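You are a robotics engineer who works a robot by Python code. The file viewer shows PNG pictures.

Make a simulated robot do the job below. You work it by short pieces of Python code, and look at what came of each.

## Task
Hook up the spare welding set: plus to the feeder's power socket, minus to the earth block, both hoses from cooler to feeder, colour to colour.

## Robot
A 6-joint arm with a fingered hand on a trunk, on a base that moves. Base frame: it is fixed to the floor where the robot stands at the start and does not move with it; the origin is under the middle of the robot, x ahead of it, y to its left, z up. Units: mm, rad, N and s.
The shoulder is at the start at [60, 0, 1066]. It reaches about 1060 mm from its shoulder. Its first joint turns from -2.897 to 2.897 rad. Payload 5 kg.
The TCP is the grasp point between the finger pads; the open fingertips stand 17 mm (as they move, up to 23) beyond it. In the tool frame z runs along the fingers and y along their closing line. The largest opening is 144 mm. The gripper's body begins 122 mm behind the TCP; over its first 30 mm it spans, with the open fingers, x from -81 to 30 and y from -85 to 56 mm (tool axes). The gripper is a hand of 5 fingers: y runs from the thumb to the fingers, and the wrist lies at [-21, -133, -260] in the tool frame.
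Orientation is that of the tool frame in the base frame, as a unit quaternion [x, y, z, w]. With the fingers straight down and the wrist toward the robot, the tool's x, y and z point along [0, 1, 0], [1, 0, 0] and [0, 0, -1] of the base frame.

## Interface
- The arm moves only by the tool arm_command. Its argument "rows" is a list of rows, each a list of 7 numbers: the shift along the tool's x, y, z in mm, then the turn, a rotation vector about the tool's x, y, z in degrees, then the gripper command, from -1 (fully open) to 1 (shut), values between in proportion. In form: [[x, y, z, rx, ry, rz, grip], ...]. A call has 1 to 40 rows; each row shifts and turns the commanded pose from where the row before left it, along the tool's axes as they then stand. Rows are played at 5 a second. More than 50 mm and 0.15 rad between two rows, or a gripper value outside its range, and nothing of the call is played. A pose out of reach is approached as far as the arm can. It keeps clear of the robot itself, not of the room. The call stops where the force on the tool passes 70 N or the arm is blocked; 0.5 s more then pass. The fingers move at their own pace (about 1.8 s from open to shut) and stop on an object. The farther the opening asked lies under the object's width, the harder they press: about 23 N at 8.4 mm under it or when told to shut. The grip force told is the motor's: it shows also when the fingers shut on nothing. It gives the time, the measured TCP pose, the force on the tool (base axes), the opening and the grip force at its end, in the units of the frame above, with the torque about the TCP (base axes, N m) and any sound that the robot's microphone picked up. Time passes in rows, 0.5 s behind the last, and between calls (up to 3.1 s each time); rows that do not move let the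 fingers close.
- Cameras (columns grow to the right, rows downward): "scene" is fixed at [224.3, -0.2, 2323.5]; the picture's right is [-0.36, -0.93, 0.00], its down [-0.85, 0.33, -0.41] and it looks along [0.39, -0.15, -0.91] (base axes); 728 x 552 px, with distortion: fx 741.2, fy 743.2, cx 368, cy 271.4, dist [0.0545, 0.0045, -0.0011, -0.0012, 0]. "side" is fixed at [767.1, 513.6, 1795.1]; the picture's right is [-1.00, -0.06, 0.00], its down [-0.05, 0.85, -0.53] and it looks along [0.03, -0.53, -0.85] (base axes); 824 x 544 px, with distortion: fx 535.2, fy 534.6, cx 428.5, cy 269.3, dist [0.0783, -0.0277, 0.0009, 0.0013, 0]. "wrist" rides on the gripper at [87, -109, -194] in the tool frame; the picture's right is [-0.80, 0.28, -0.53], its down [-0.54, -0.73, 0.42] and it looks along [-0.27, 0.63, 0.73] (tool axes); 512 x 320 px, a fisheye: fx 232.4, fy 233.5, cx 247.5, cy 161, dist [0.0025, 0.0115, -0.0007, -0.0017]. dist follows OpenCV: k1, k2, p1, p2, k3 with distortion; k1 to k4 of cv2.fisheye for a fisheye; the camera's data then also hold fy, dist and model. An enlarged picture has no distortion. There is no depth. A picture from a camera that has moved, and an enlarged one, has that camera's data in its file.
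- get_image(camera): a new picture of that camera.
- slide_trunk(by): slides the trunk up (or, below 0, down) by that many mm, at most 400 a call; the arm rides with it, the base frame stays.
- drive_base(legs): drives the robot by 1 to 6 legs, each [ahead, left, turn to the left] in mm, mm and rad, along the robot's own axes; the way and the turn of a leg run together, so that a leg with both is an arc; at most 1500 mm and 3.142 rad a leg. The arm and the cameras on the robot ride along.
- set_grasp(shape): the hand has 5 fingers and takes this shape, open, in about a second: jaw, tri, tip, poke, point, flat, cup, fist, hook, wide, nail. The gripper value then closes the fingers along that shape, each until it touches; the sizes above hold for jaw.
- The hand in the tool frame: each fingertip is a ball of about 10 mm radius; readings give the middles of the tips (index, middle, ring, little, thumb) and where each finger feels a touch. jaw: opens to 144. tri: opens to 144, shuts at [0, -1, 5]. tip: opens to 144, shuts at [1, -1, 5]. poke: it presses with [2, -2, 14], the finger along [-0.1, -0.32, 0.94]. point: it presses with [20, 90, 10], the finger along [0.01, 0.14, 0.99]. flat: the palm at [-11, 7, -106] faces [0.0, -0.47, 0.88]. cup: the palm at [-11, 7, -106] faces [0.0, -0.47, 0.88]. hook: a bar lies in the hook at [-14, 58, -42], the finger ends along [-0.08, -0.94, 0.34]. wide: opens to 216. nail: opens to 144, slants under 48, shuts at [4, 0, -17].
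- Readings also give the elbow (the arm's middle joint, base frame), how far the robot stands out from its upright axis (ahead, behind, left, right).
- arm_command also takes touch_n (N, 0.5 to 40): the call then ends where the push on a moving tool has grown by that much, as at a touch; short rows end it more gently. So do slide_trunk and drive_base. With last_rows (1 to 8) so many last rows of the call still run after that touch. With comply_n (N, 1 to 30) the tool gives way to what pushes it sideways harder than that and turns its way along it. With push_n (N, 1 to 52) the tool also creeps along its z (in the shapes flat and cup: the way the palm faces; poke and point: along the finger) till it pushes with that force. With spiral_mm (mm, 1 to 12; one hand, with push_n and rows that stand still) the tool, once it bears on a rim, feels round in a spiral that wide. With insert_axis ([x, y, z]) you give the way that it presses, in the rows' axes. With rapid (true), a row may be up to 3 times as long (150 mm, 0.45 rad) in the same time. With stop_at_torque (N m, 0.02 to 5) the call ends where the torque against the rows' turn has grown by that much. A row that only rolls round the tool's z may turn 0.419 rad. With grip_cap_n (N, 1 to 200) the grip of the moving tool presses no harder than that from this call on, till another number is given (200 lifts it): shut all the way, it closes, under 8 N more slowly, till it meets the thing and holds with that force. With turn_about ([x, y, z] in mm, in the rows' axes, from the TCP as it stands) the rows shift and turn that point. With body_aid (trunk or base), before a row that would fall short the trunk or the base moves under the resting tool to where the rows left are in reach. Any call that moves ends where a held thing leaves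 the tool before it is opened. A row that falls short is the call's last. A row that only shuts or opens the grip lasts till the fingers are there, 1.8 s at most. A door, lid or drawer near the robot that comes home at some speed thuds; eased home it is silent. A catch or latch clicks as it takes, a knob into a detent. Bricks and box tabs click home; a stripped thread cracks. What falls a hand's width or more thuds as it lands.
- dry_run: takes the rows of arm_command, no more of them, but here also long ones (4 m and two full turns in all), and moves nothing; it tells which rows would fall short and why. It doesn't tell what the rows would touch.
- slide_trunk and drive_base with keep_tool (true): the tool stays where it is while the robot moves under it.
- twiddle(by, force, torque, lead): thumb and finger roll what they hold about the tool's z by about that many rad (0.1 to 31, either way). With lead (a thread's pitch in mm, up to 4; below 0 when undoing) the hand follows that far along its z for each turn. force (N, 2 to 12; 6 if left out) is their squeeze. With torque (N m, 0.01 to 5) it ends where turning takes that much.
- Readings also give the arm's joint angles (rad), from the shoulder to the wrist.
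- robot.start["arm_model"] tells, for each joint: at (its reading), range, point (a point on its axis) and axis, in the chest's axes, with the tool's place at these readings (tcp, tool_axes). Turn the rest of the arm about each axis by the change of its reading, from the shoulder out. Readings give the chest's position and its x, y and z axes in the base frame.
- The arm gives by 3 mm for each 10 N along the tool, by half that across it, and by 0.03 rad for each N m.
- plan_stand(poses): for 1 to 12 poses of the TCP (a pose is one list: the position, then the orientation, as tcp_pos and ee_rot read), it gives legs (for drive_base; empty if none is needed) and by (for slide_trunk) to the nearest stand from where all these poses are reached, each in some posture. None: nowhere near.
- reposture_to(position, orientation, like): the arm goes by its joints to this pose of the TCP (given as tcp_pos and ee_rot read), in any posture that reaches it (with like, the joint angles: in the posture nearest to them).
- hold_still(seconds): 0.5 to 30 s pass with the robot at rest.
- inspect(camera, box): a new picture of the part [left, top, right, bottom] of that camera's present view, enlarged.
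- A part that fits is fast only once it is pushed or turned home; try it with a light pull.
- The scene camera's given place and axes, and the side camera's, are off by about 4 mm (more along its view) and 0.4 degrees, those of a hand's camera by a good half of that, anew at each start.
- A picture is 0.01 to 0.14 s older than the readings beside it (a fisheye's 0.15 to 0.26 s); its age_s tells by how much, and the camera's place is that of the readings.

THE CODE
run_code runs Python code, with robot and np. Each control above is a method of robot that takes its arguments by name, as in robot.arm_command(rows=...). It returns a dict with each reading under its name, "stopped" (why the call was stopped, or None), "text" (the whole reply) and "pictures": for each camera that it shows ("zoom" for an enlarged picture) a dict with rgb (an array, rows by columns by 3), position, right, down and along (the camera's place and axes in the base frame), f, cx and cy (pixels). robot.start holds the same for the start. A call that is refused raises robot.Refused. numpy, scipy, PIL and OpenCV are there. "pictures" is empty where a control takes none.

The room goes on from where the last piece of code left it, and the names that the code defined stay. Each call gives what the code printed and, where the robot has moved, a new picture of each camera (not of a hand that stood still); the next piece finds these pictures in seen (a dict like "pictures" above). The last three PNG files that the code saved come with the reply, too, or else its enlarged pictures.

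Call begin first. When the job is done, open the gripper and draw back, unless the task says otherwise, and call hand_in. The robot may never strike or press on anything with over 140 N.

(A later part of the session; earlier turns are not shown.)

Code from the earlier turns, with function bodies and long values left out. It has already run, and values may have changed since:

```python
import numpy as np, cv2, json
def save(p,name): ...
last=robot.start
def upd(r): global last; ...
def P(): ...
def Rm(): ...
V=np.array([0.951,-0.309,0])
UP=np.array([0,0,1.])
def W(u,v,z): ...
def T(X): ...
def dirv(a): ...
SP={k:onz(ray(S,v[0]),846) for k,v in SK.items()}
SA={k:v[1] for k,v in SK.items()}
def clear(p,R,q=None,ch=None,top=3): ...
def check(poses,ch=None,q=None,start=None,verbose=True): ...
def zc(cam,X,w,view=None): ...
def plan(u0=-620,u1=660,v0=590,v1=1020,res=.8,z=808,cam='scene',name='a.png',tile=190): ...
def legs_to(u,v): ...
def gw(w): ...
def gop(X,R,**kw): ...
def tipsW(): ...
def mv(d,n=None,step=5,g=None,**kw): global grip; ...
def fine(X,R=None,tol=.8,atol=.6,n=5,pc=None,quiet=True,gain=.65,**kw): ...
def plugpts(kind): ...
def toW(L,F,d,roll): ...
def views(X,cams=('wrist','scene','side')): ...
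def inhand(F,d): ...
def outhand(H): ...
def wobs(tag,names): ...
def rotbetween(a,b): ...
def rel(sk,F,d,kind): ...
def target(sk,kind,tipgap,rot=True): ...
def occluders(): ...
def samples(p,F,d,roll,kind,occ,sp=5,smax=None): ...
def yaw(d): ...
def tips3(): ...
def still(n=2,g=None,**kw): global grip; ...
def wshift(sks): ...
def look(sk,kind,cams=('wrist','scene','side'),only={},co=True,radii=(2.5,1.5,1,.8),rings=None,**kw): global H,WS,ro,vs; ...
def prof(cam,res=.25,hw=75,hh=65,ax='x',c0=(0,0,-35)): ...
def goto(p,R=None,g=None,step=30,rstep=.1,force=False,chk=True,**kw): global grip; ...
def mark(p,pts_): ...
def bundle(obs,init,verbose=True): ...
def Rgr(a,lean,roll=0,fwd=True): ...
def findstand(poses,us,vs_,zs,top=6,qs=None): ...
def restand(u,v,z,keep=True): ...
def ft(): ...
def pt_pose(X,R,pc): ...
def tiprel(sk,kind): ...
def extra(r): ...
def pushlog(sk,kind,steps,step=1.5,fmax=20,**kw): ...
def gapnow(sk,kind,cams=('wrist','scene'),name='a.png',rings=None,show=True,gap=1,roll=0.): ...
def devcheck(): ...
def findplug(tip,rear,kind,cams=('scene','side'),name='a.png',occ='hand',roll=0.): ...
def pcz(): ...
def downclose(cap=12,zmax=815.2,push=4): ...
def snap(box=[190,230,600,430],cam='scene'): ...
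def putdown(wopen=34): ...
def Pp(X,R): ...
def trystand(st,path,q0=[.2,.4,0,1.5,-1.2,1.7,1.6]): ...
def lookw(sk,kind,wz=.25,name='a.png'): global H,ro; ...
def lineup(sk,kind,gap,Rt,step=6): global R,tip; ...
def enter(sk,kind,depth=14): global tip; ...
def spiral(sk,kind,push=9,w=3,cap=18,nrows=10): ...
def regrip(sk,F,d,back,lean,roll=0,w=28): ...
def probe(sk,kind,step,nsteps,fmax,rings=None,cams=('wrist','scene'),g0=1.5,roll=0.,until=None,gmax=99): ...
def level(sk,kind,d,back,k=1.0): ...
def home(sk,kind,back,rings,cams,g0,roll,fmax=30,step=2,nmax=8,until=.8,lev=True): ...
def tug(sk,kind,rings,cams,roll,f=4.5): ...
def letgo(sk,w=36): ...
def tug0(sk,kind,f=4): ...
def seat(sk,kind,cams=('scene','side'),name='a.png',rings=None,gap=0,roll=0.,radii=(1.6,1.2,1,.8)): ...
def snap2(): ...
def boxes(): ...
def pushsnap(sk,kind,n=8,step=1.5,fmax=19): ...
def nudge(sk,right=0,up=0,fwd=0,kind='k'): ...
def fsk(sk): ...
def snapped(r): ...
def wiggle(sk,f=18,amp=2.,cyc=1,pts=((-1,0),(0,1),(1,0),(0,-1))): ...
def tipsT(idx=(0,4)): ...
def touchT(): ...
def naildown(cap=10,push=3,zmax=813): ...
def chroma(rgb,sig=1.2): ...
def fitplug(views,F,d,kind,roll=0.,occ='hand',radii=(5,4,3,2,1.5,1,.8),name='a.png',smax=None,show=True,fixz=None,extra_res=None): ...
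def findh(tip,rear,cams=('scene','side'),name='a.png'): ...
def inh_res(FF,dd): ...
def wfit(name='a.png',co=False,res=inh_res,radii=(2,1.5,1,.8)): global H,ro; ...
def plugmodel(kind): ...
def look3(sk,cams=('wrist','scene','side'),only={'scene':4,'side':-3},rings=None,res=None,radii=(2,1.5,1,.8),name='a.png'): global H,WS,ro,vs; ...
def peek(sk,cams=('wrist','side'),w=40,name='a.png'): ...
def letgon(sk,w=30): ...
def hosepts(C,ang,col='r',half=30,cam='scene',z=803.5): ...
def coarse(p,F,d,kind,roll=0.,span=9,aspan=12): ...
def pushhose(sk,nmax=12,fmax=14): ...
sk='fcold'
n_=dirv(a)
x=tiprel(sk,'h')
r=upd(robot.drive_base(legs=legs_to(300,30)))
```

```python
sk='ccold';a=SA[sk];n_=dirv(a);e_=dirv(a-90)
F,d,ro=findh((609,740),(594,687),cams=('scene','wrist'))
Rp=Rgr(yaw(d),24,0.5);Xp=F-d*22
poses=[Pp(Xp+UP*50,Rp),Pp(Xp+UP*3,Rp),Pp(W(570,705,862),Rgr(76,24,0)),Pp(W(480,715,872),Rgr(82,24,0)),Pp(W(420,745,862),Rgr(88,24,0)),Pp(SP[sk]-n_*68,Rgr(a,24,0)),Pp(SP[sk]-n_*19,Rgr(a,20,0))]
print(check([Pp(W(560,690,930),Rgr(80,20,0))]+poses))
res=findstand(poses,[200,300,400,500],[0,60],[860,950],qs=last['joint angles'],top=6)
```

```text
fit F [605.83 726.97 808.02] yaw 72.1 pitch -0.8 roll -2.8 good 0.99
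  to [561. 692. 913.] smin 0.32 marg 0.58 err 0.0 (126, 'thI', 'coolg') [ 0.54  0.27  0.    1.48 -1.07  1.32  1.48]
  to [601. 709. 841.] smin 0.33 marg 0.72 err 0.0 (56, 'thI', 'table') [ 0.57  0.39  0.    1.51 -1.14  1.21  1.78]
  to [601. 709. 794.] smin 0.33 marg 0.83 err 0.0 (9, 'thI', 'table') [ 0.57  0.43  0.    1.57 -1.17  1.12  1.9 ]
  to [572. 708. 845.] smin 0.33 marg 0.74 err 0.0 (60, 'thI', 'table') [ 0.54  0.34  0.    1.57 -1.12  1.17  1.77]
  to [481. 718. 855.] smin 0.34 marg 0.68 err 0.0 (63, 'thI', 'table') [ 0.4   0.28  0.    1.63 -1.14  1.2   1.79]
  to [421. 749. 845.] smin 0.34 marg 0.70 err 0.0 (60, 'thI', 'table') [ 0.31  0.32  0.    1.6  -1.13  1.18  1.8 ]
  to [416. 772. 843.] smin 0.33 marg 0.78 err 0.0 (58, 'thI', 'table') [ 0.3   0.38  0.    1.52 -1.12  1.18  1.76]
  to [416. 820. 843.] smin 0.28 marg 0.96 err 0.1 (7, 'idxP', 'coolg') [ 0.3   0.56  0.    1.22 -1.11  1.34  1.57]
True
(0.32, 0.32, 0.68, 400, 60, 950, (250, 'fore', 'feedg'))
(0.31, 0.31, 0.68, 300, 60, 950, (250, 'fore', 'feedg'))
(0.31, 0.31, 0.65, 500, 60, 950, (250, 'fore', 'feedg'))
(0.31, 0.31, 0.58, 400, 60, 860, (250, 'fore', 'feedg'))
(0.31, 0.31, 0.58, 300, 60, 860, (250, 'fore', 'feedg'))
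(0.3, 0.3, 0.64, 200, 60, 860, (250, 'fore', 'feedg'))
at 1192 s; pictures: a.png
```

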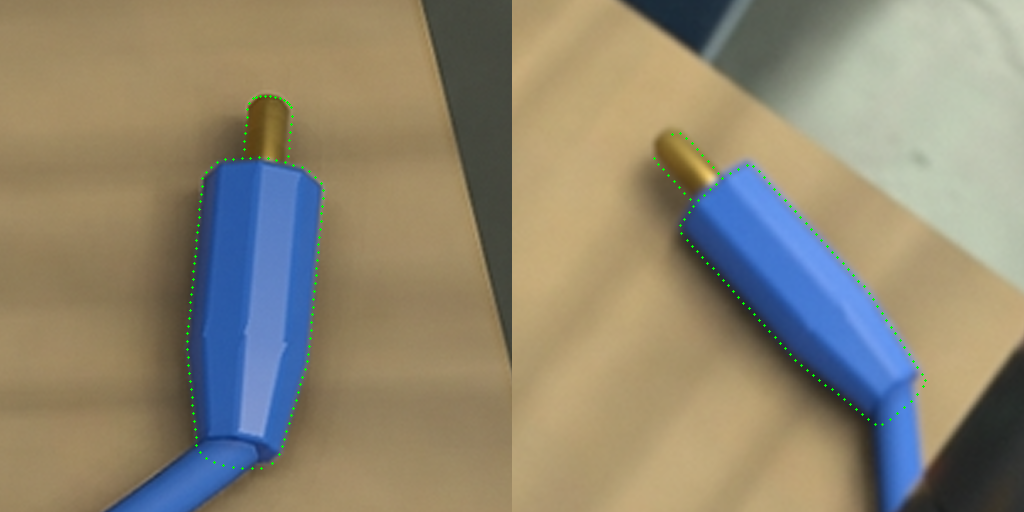

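```python
for p,R_ in [Pp(W(560,690,930),Rgr(80,20,0)),Pp(Xp+UP*45,Rp)]: goto(p,R_,step=25,g=gw(30))
fine(Xp+UP*22,Rp,n=3);upd(robot.hold_still(seconds=.5))
v=zc('wrist',F-d*15,100)
F2,d2,ro2=fitplug([v],F,d,'h',roll=ro,radii=(3,2,1.5,1,.8),fixz=807.6)
print(T(F2-F),tipsT(),T(F2-d2*22))
```

```text
at [566.84 694.32 911.2 ] err [ 5.48  2.09 -1.63] aerr [0.5  0.33 0.31] F [ 0.25 -0.13  0.3 ] w 27.8 gf 0.1
at [600.34 708.36 837.6 ] err [-0.97 -0.86  1.21] aerr [-0.17  0.    0.04] F [-0.07 -0.76 -0.7 ] w 27.8 gf 0.0
fine: err [-1.66 -0.68 -0.88] aerr [-0.31 -0.13  0.15] F [-0.03 -0.22 -0.2 ] n 2
fit F [604.9  727.93 807.6 ] yaw 73.0 pitch -0.1 roll -5.4 good 1.00
[-0.93  0.96 -0.43] [array([622.5, 696.8, 828.6]), array([573.8, 712.2, 828.9])] [598.47 706.9  807.64]
at 1198 s; pictures: scene, wrist, side, a.png
```

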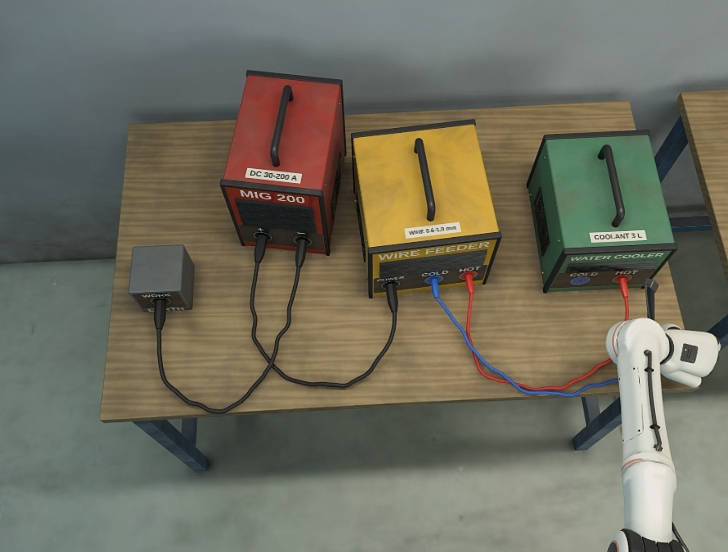

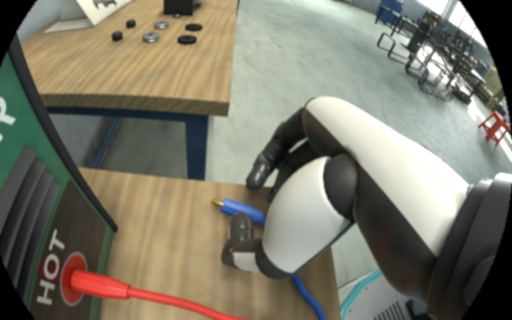

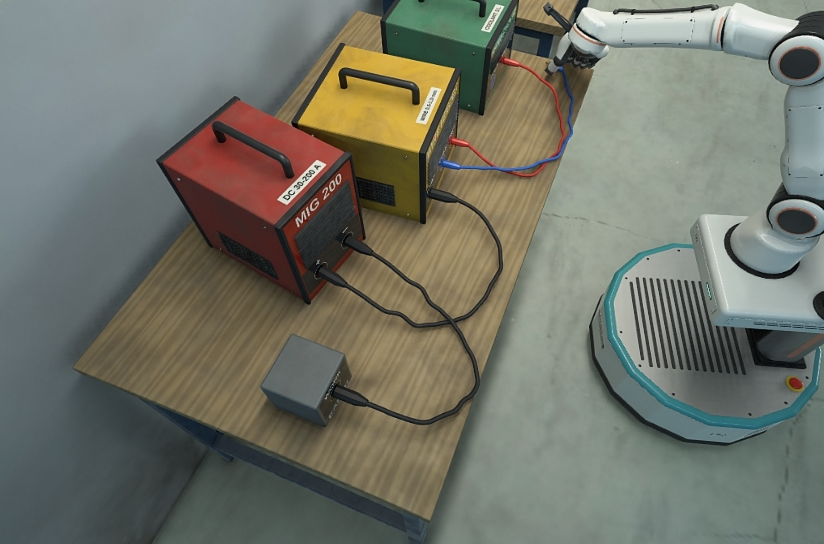

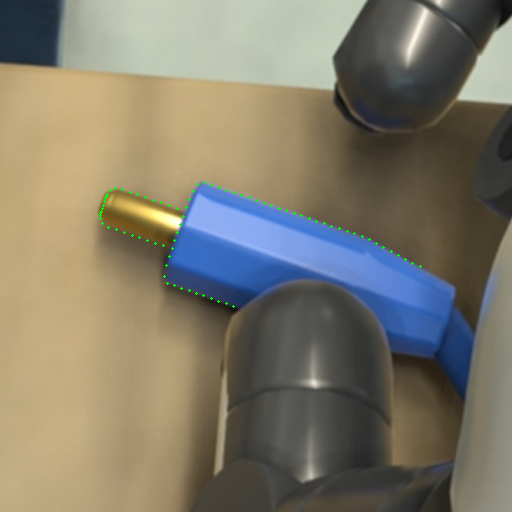

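```python
F,d,ro=F2,d2,ro2
mv(V*1.2,step=1)
if naildown(cap=12):
    H=inhand(F,d);print(H)
    mv(UP*15,step=3);ft();H=(np.array([21.5,-2.5,-3.]),np.array([np.cos(.43),0,np.sin(.43)]));ro=0.;wfit(co=True)
```

```text
at [601.3  709.61 812.2 ] F [-0.25 -0.19  0.5 ] w 27.8 gf 0.0 stop None
at [600.98 708.98 794.1 ] F [0.67 0.22 1.3 ] w 29.2 gf 0.1 stop stopped in row 12: the force on the tool changed by as much as was asked; the commanded pose now lies on the row's line, as far along as the tool got
[array([623.8, 697.4, 810.2]), array([573.3, 714.4, 811.4])] [(4, array([582.9, 709. , 799.2]), [-2.9, -17.1, -7.1])]
pinch z 811.9 [array([625. , 698.5, 811. ]), array([575.8, 714.3, 812.5])]
[array([613.7, 706.7, 811.3]), array([583.9, 712.4, 812.6])] [(0, array([607.3, 708.4, 810.4]), [4.6, 5.4, -15.4]), (4, array([588.8, 711.2, 807.5]), [0.8, -13.2, -14.1])] None w 10.1 gf 11.5
(array([19.89, -2.92, -5.71]), array([ 0.91, -0.01,  0.4 ]))
at [602.2  711.06 807.  ] F [-0.7  -0.44  0.  ] w 9.0 gf 5.3 stop None
   tips [[5.0, 13.0, -15.6], [-12.3, -3.3, -82.1], [4.0, -19.1, -18.1]] touch [[4.4, 4.9, -14.8], [3.5, -10.6, -14.9]] w 9.0 gf 5.3 F [-0.7  -0.44  0.  ] t 1205.5
fit F [604.5  726.68 820.13] yaw 73.1 pitch -1.6 roll -6.3 good 0.99
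  H [19.68 -2.38 -6.05] yaw/pitch in hand [-0.83 25.35] pinch back 18.3 axis off pinch [-1.38  0.93  2.95] gf 5.1
at 1206 s; pictures: scene, wrist, side, a.png
```

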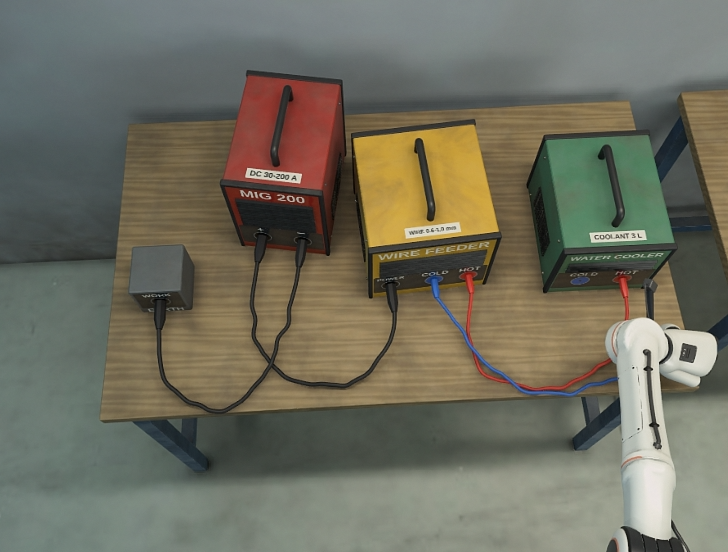

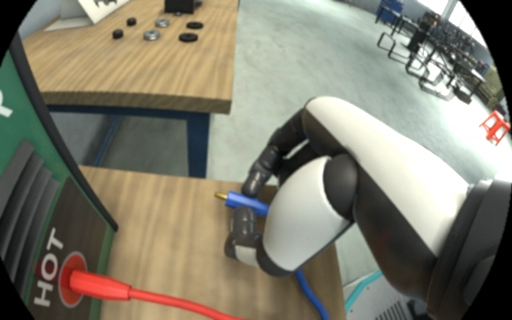

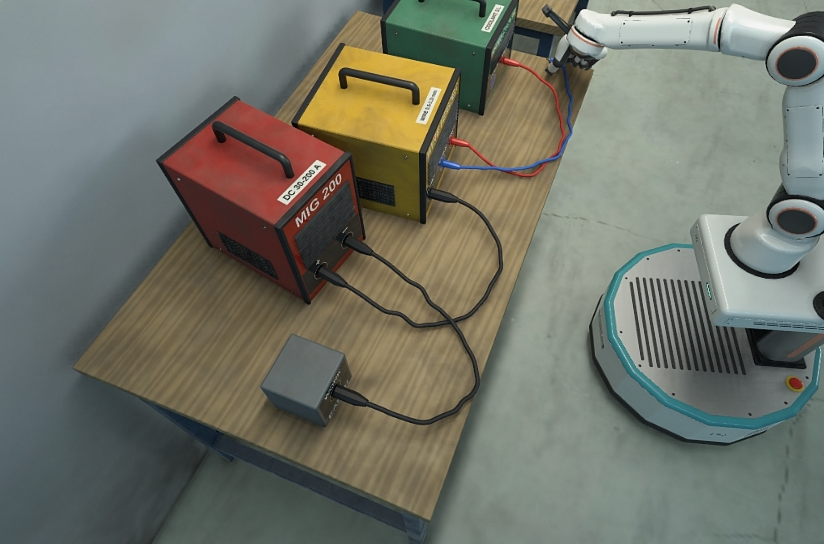

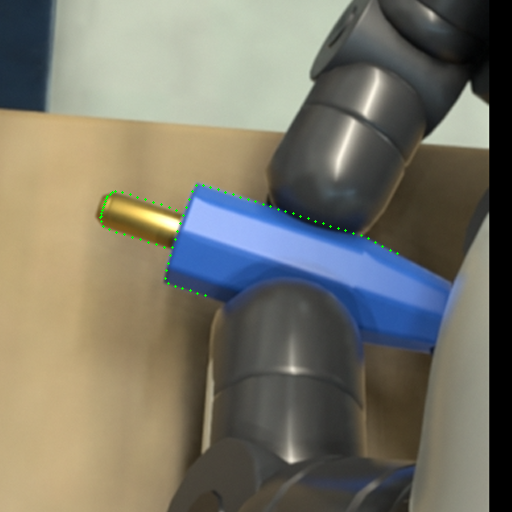

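```python
path=[Pp(W(575,708,845),Rgr(75,24,0)),Pp(W(540,710,856),Rgr(78,24,0)),Pp(W(470,722,860),Rgr(84,24,0)),Pp(W(425,745,858),Rgr(88,24,0)),Pp(SP[sk]-n_*68-UP*4,Rgr(a,24,0))]
print(check(path))
for p,R_ in path:
    goto(p,R_,step=6,rstep=.05);ft()
    if last['touch'][0] is None and last['touch'][4] is None: raise RuntimeError('lost touch')
wfit(co=True,name='c.png');tiprel(sk,'h')
save(np.hstack([cv2.resize(zc(c_,P()+Rm()@H[0],120)['rgb'],(640,480)) for c_ in ('scene','side')]),'b.png')
```

```text
to [577. 711. 828.] smin 0.33 marg 0.77 err 0.0 (43, 'thI', 'table') [ 0.54  0.37  0.    1.57 -1.14  1.15  1.82]
  to [542. 713. 839.] smin 0.34 marg 0.72 err 0.0 (54, 'thI', 'table') [ 0.49  0.32  0.    1.61 -1.13  1.16  1.8 ]
  to [471. 726. 843.] smin 0.34 marg 0.69 err 0.0 (56, 'thI', 'table') [ 0.38  0.29  0.    1.64 -1.13  1.16  1.81]
  to [426. 749. 841.] smin 0.34 marg 0.72 err 0.0 (56, 'thI', 'table') [ 0.31  0.32  0.    1.6  -1.13  1.17  1.8 ]
  to [416. 772. 839.] smin 0.33 marg 0.78 err 0.0 (54, 'thI', 'table') [ 0.3   0.38  0.    1.53 -1.12  1.17  1.77]
True
at [577.15 711.13 829.2 ] err [ 0.29 -0.12  1.15] aerr [-0.24 -0.13 -0.54] F [-0.88  0.45 -1.5 ] w 9.0 gf 6.1
   tips [[5.0, 13.0, -15.6], [-12.3, -3.3, -82.1], [2.5, -19.3, -17.8]] touch [[5.3, 4.4, -16.1], [2.5, -9.7, -15.0]] w 9.0 gf 6.1 F [-0.88  0.45 -1.5 ] t 1207.6
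at [541.09 713.08 838.7 ] err [-0.6  -0.27 -0.35] aerr [0.23 0.16 0.29] F [0.48 0.47 0.  ] w 8.4 gf 5.4
   tips [[4.5, 13.2, -14.9], [-12.3, -3.3, -82.1], [4.1, -17.3, -17.7]] touch [[4.5, 4.3, -15.0], [3.0, -8.9, -14.3]] w 8.4 gf 5.4 F [0.48 0.47 0.  ] t 1209.3
at [471.01 725.85 843.8 ] err [-0.31  0.34  0.75] aerr [-0.29  0.12 -0.05] F [-0.29 -0.09  0.  ] w 8.4 gf 5.3
   tips [[4.5, 13.2, -14.9], [-12.3, -3.3, -82.1], [4.1, -17.3, -17.7]] touch [[3.5, 4.9, -14.9], [2.6, -8.9, -14.3]] w 8.4 gf 5.3 F [-0.29 -0.09  0.  ] t 1212.3
at [427.32 747.71 841.3 ] err [ 1.24 -0.88  0.25] aerr [ 0.17 -0.19 -0.06] F [1.21 0.5  0.4 ] w 8.4 gf 5.0
   tips [[4.5, 13.2, -14.9], [-12.3, -3.3, -82.1], [4.1, -17.3, -17.7]] touch [[4.2, 4.8, -15.2], [3.6, -8.8, -14.7]] w 8.4 gf 5.0 F [1.21 0.5  0.4 ] t 1214.6
at [416.   772.53 838.9 ] err [ 0.34  0.08 -0.15] aerr [-0.15 -0.03  0.26] F [-0.29 -0.41 -0.6 ] w 8.4 gf 5.6
   tips [[4.5, 13.2, -14.9], [-12.3, -3.3, -82.1], [4.1, -17.3, -17.7]] touch [[3.7, 5.3, -15.0], [2.7, -9.4, -14.8]] w 8.4 gf 5.6 F [-0.29 -0.41 -0.6 ] t 1216.1
fit F [414.44 789.62 849.35] yaw 91.2 pitch -0.6 roll -8.0 good 1.00
  H [19.75 -1.76 -2.4 ] yaw/pitch in hand [-1.54 24.62] pinch back 19.8 axis off pinch [-2.56  0.82  5.64] gf 5.7
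  tip right -0.7 up -10.8 ahead -34.6 | face right -0.4 up -10.7 ahead -47.1 | dir right -1.7 up -0.6 deg
at 1217 s; pictures: scene, wrist, side, c.png, b.png
```

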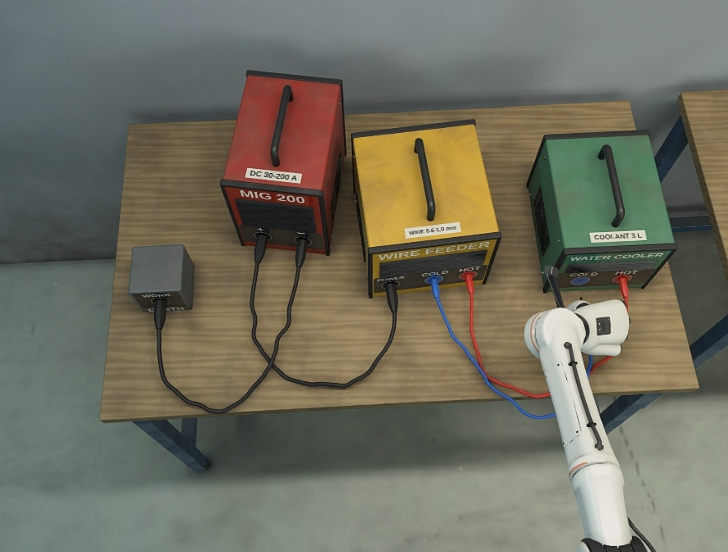

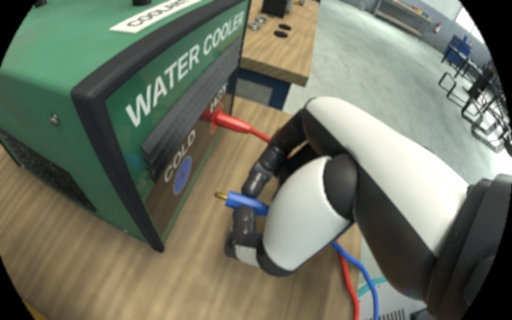

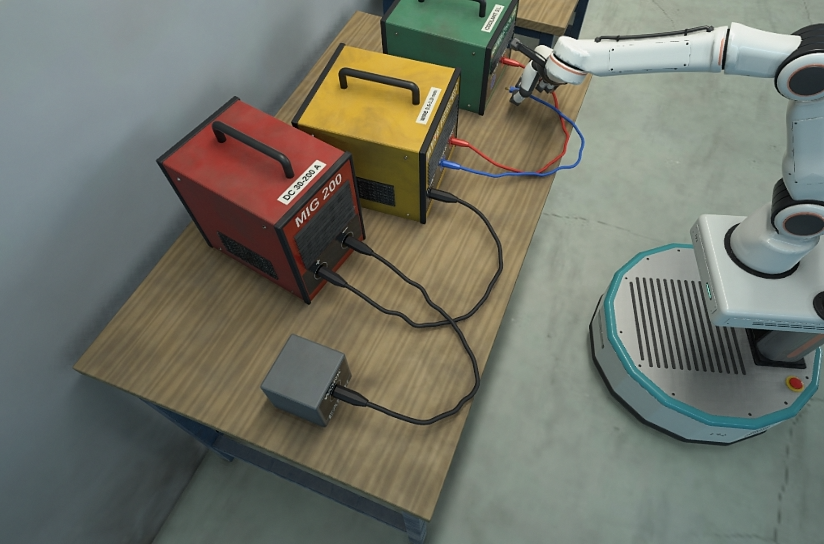

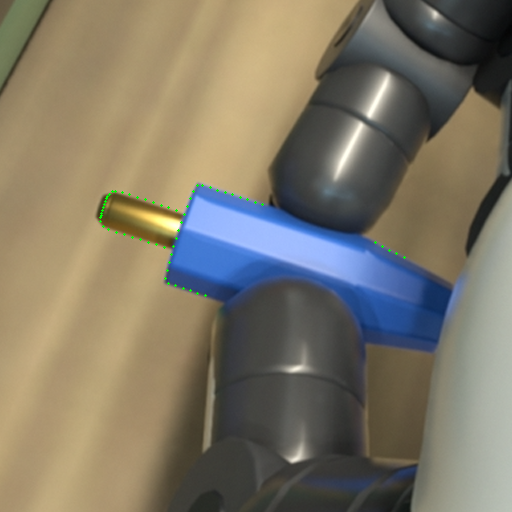

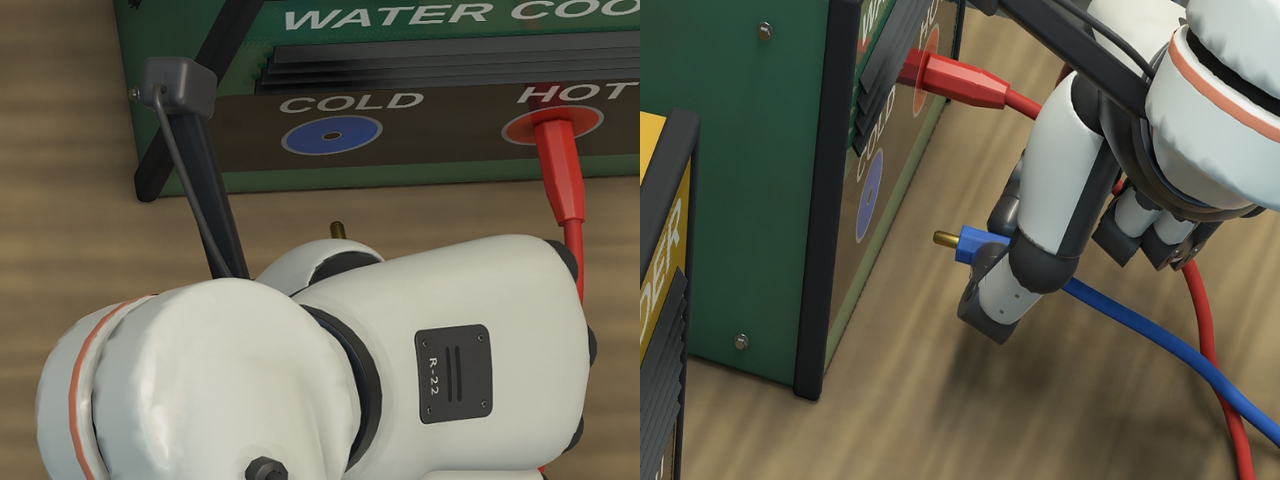

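```python
look3(sk,rings=['ccold'],radii=(3,2,1.5,1,.8),only={'scene':6,'side':-4},name='b.png')
R=rotbetween(Rm()@H[1],n_)@Rm();tip=H[0]+H[1]*12.5
print(clear(pt_pose(SP[sk],R,H[0]),R,top=4))
goto(pt_pose(SP[sk]-n_*16,R,tip),R,step=4,rstep=.03);fine(SP[sk]-n_*8,R,pc=tip,n=2);fine(SP[sk]-n_*3.2,R,pc=tip,n=3,touch_n=3);ft()
upd(robot.hold_still(seconds=.5));tiprel(sk,'h');peek(sk,cams=('wrist','scene','side'))
```

```text
wshift [ 0.04 -0.72 -0.22] ['ccold']
fit F [413.17 788.89 851.32] yaw 91.8 pitch 1.2 roll 4.8 good 0.96
  H [20.66 -2.98 -4.4 ] [-2.12 22.82]
  tip right -2.1 up -8.4 ahead -35.4 | face right -1.6 up -8.7 ahead -47.9 | dir right -2.3 up 1.2 deg
[(13, 'idxP', 'coolg'), (13, 'thI', 'cool'), (62, 'cam', 'feedg'), (63, 'thI', 'table')]
at [415.03 791.03 847.1 ] err [-2.12  0.25 -0.84] aerr [-0.24  0.22  0.11] F [ 0.41  0.03 -0.1 ] w 8.4 gf 5.6
fine: err [-0.1   0.01 -0.59] aerr [-0.12  0.13  0.09] F [-0.19  0.57  0.5 ] n 1
fine: err [-1.06 -0.67 -1.29] aerr [-0.12  0.13  0.09] F [ 0.28 -0.54 -1.1 ] n 2
   tips [[4.5, 13.2, -14.9], [-12.3, -3.3, -82.1], [4.1, -17.3, -17.7]] touch [[4.1, 4.8, -14.5], [2.8, -8.9, -15.6]] w 8.4 gf 5.3 F [ 0.28 -0.54 -1.1 ] t 1221.7
  tip right -1.1 up -1.4 ahead -3.8 | face right -1.1 up -1.4 ahead -16.3 | dir right -0.1 up -0.1 deg
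at 1222 s; pictures: scene, wrist, side, b.png, a.png
```

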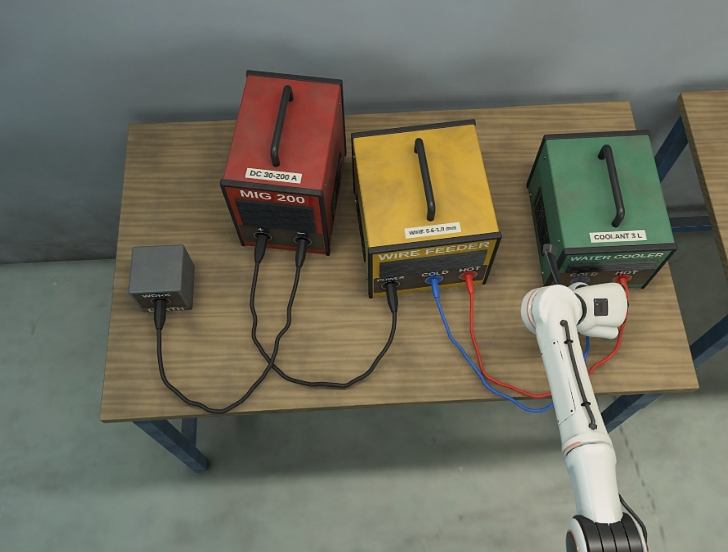

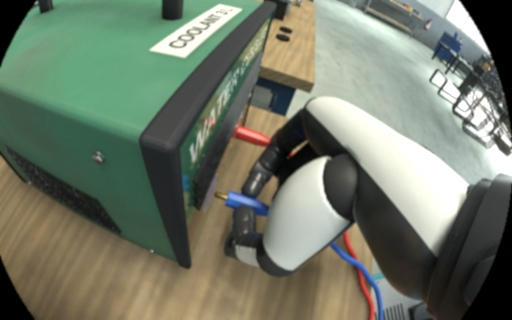

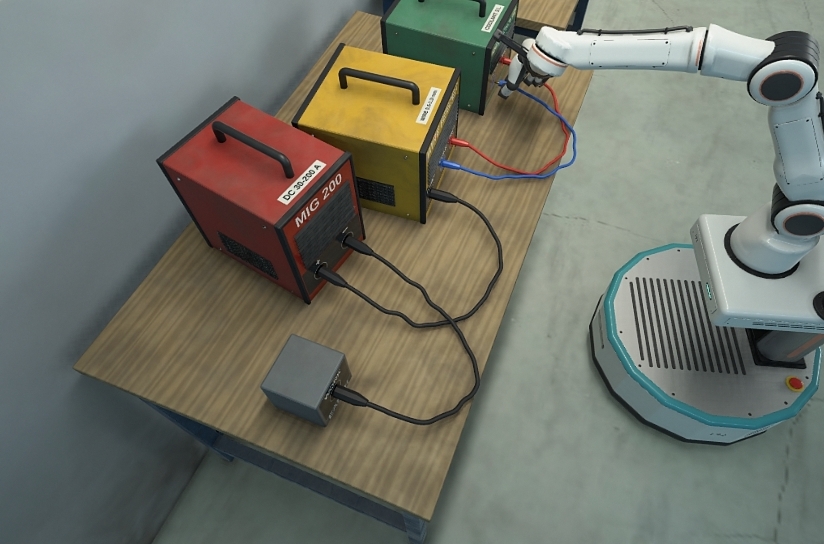

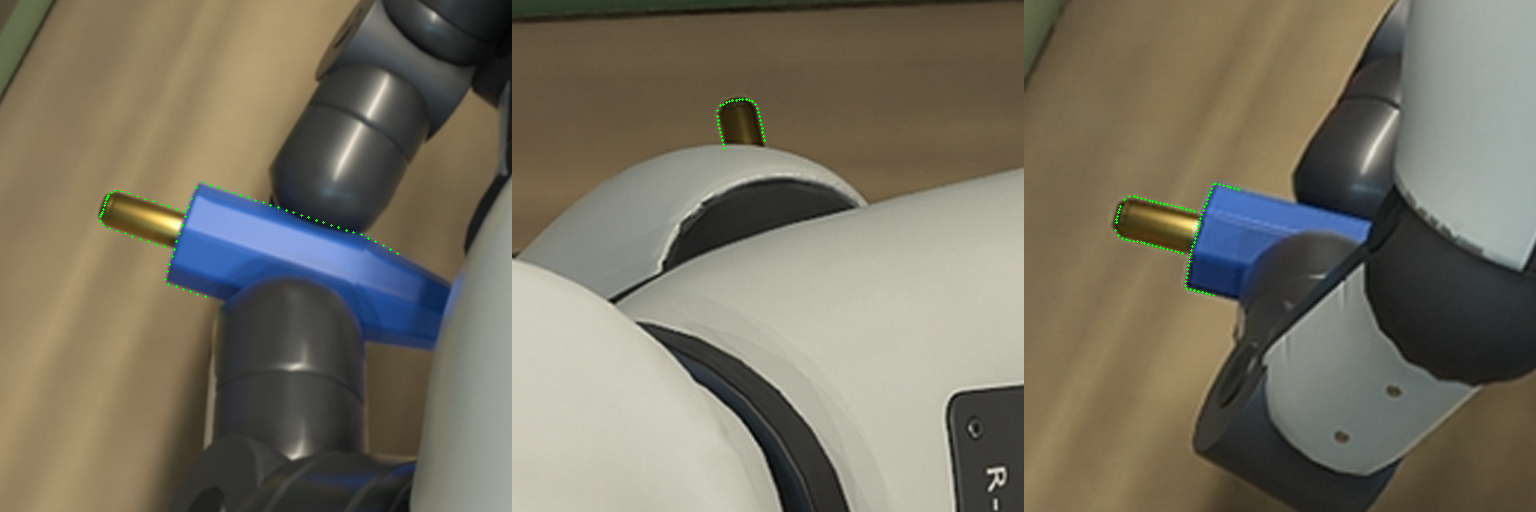

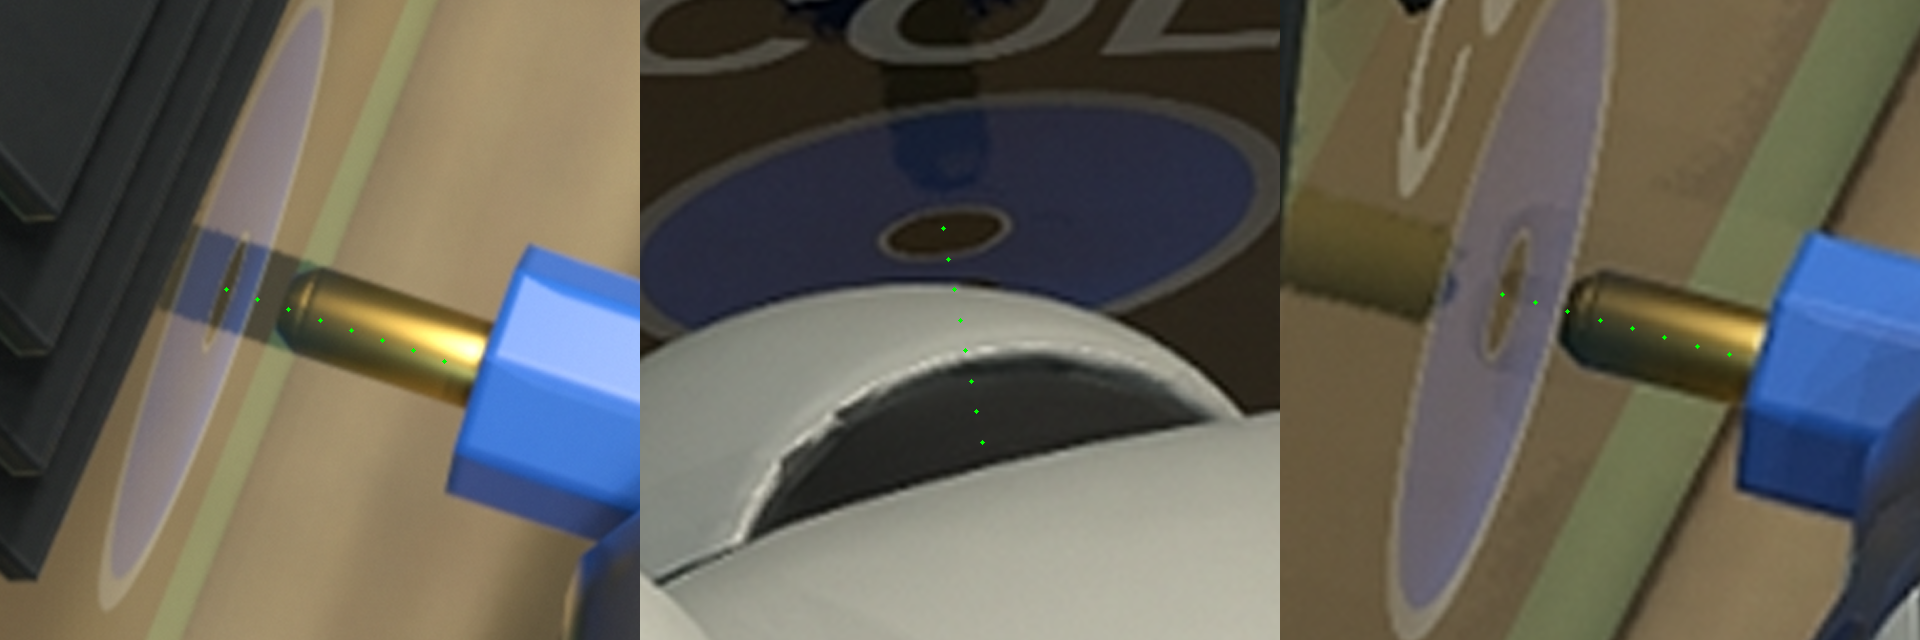

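```python
mv(-e_*.3+UP*.4+n_*1.2,step=.8)
r=mv(n_*9,step=.8,touch_n=2.5);x=tiprel(sk,'h');print(extra(r));ft()
upd(robot.hold_still(seconds=.5));peek(sk,name='b.png')
if x[2]>2.2:
    got=pushhose(sk);print(got);ft();upd(robot.hold_still(seconds=.5));peek(sk);print(clear(P(),Rm()))
```

```text
at [415.07 804.5  847.8 ] F [ 0.41 -0.29  0.3 ] w 8.3 gf 5.4 stop None
at [416.2  811.39 847.8 ] F [-0.92 -0.09  0.2 ] w 7.0 gf 8.2 stop stopped in row 11: the force on the tool changed by as much as was asked; the commanded pose now lies on the row's line, as far along as the tool got
  tip right -1.2 up -0.2 ahead 4.6 | face right -1.1 up -0.2 ahead -7.9 | dir right -0.1 up -0.1 deg
["stopped in row 11: the force on the tool changed by as much as was asked; the commanded pose now lies on the row's line, as far along as the tool got"]
   tips [[4.3, 11.9, -15.7], [-11.8, -3.9, -82.8], [3.1, -17.1, -17.9]] touch [[0.8, 4.1, -9.5], [4.9, -9.7, -9.0]] w 7.0 gf 8.2 F [-0.92 -0.09  0.2 ] t 1225.6
nudge (0, 0.1, 1.3) face ahead -6.8 right -2.4 up -1.1 | F along -2.7 right -1.8 up -0.3 []
nudge (0, 0.1, 1.3) face ahead -7.4 right -0.9 up 0.3 | F along -3.5 right -2.3 up -1.0 []
nudge (0, 0.1, 1.3) face ahead -6.4 right -1.3 up 1.1 | F along -4.9 right -0.9 up -0.3 []
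nudge (0, 0.1, 1.3) face ahead -5.5 right -1.0 up 0.3 | F along -4.7 right -2.1 up -0.2 []
nudge (-0.3, 0.5, 1.2) face ahead -3.0 right -0.5 up 0.8 | F along -6.5 right -1.4 up 0.5 []
    gf 18.4 [ 0.07 -0.06  0.1 ] [0.4, 3.8, -8.4] [4.0, -10.4, -7.9]
nudge (-0.8, 0.2, 1.2) face ahead -2.4 right -1.3 up 0.4 | F along -7.7 right -1.3 up -0.4 []
    gf 18.0 [ 0.07 -0.03  0.06] [0.9, 3.4, -9.7] [3.0, -9.5, -9.7]
nudge (0.2, 0.3, 1.2) face ahead -1.6 right -2.2 up 0.7 | F along -8.1 right -1.7 up -1.1 []
    gf 18.3 [ 0.09 -0.04  0.02] [1.1, 3.7, -10.7] [4.2, -8.7, -9.5]
nudge (0.2, -0.5, 1.2) face ahead -1.1 right -1.9 up 0.5 | F along -9.3 right -2.3 up 0.5 []
    gf 18.4 [ 0.15 -0.03  0.07] [1.3, 3.7, -10.0] [4.7, -9.5, -9.5]
nudge (-0.8, 0.2, 1.2) face ahead -1.0 right -1.3 up 1.4 | F along -9.7 right -1.6 up 0.2 []
    gf 17.9 [ 0.12 -0.    0.12] [0.9, 4.7, -9.8] [3.6, -9.3, -8.8]
nudge (-0.3, 0.4, 1.2) face ahead 0.3 right -2.8 up 0.6 | F along -10.9 right -1.4 up -0.9 []
    gf 17.7 [ 0.13 -0.03  0.06] [1.5, 4.2, -9.4] [3.5, -8.8, -10.2]
nudge (-0.3, -0.2, 1.2) face ahead 0.8 right -2.9 up 0.8 | F along -12.1 right -1.3 up -0.7 []
    gf 18.1 [ 0.09 -0.01  0.11] [2.0, 4.1, -10.1] [3.8, -9.8, -9.8]
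nudge (-0.3, -0.1, 0.0) face ahead 2.1 right -2.0 up 2.5 | F along -9.9 right -0.2 up -1.4 []
    gf 17.6 [ 0.07 -0.01  0.08] [2.8, 4.3, -10.0] [3.3, -9.5, -9.7]
nudge (-0.0, 0.2, 1.2) face ahead 4.0 right -2.8 up 1.8 | F along -8.9 right -1.1 up -1.4 ['heard: snap']
    gf 18.1 [ 0.09 -0.03  0.02] [2.9, 4.6, -11.4] [2.7, -8.3, -8.9]
True
   tips [[5.3, 11.1, -15.5], [-11.8, -3.9, -82.8], [3.0, -17.2, -18.6]] touch [[2.9, 4.6, -11.4], [2.7, -8.3, -8.9]] w 4.5 gf 18.1 F [-1.88 -9.76 -1.1 ] t 1238.3
[(9, 'idxP', 'coolg'), (9, 'thI', 'cool'), (60, 'cam', 'feedg')]
at 1239 s; pictures: scene, wrist, side, b.png, a.png
```

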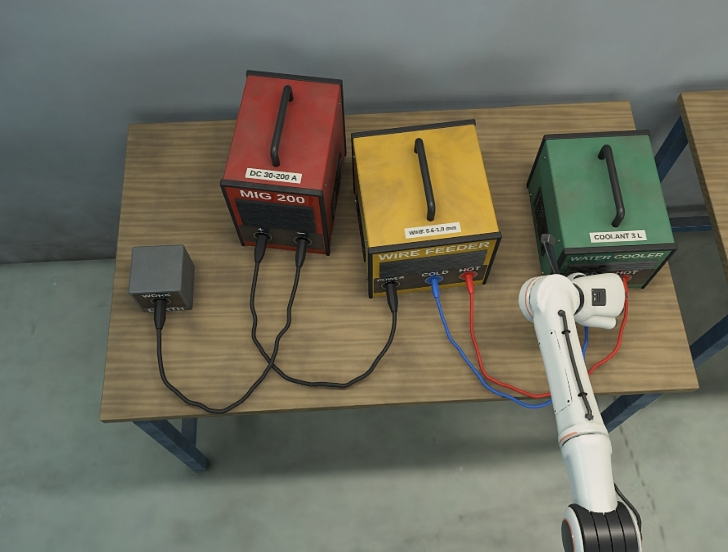

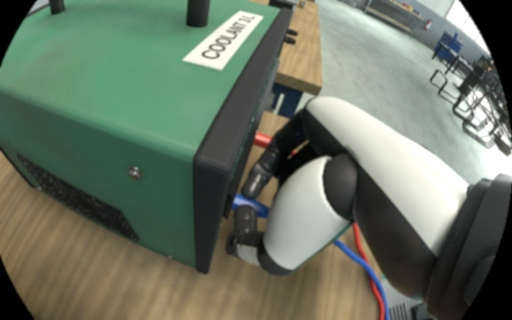

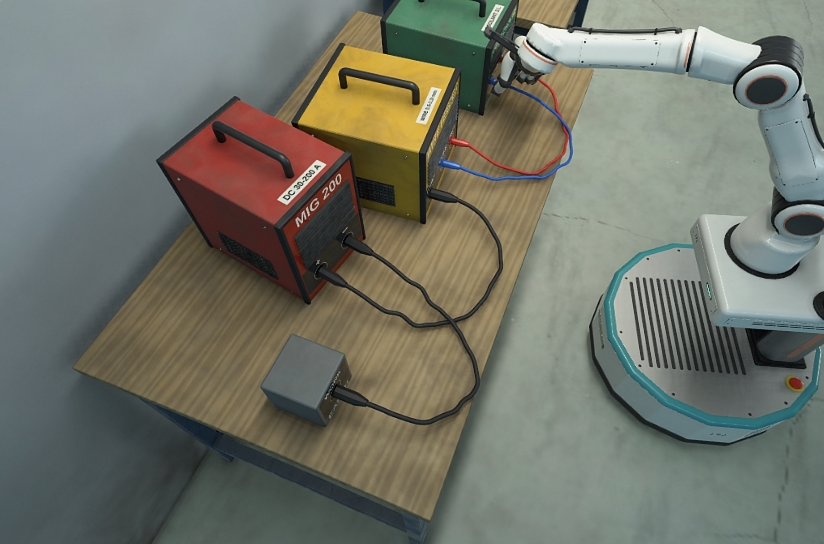

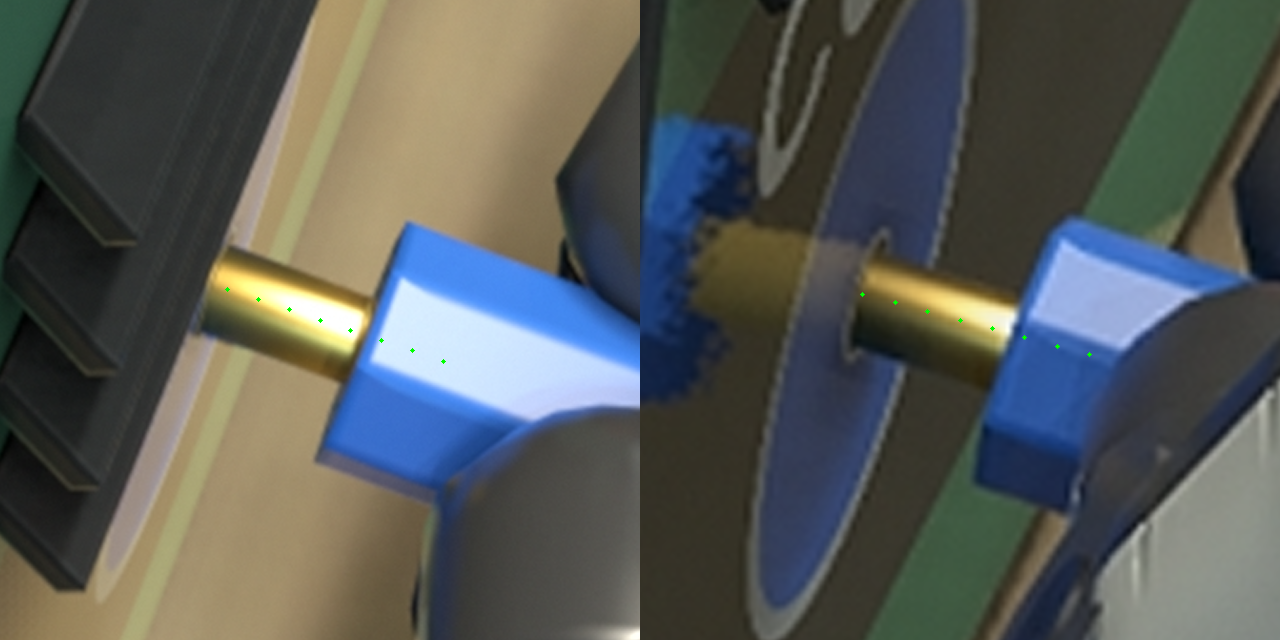

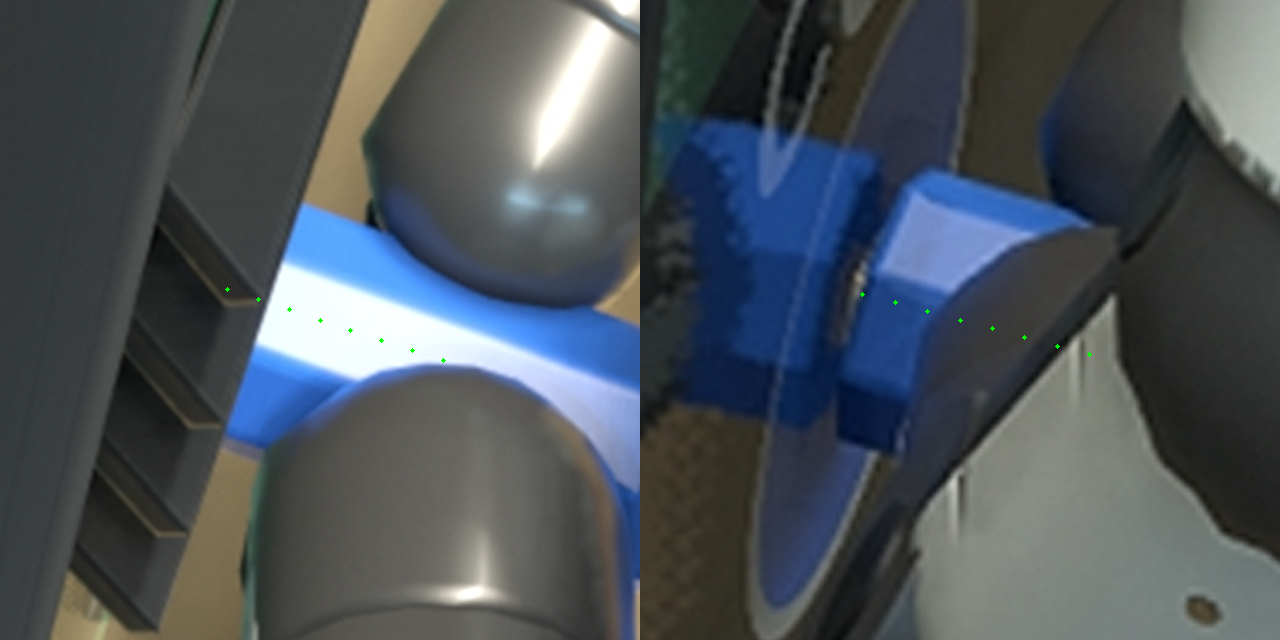

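```python
nudge(sk,.7,.5,.8);upd(robot.hold_still(seconds=.5));peek(sk,name='b.png')
tug0(sk,'h',f=3)
letgon(sk,w=27)
gop(W(330,680,1000),Rgr(100,10,0),step=20,rstep=.07)
peek(sk,cams=('wrist','scene','side'),w=70)
```

```text
nudge (0.7, 0.5, 0.8) face ahead 3.3 right -2.7 up 2.6 | F along -9.2 right -0.8 up -1.4 []
face ahead 2.8 right -2.8 up 2.6 | F along -2.4 right -0.8 up -1.9 gf 18.3 tipx [5.3, -11.8, 3.7] []
face ahead 5.1 right -2.9 up 2.1 | F along -1.2 right -0.0 up -2.2 gf 17.6 tipx [5.3, -11.8, 3.7] []
face ahead 4.7 right -3.0 up 1.8 | F along 2.0 right 0.3 up -0.8 gf 17.7 tipx [5.3, -11.8, 4.7] []
face ahead 1.9 right -2.2 up 1.8 | F along 5.3 right 1.0 up -0.7 gf 17.9 tipx [5.3, -11.8, 4.7] []
face ahead 2.2 right -2.1 up 1.9 | F along 1.4 right -0.2 up -1.5 gf 18.1 tipx [5.3, -11.8, 4.7] []
[] []
at [413.97 813.71 857.3 ] F [0.57 0.5  0.8 ] w 27.6 gf 0.2 stop None
at [415.58 801.3  884.1 ] F [-0.51 -0.38  0.2 ] w 27.6 gf 0.0 stop None
at [414.38 772.32 913.9 ] F [-1.3  0.1  0.6] w 27.6 gf 0.0 stop None
at [330.3  680.33 983.4 ] err [-0.73  0.73  0.75] aerr [ 0.11  0.08 -0.52] F [-0.44  1.02  0.9 ] w 27.6 gf 0.1
at 1253 s; pictures: scene, wrist, side, b.png, a.png
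```

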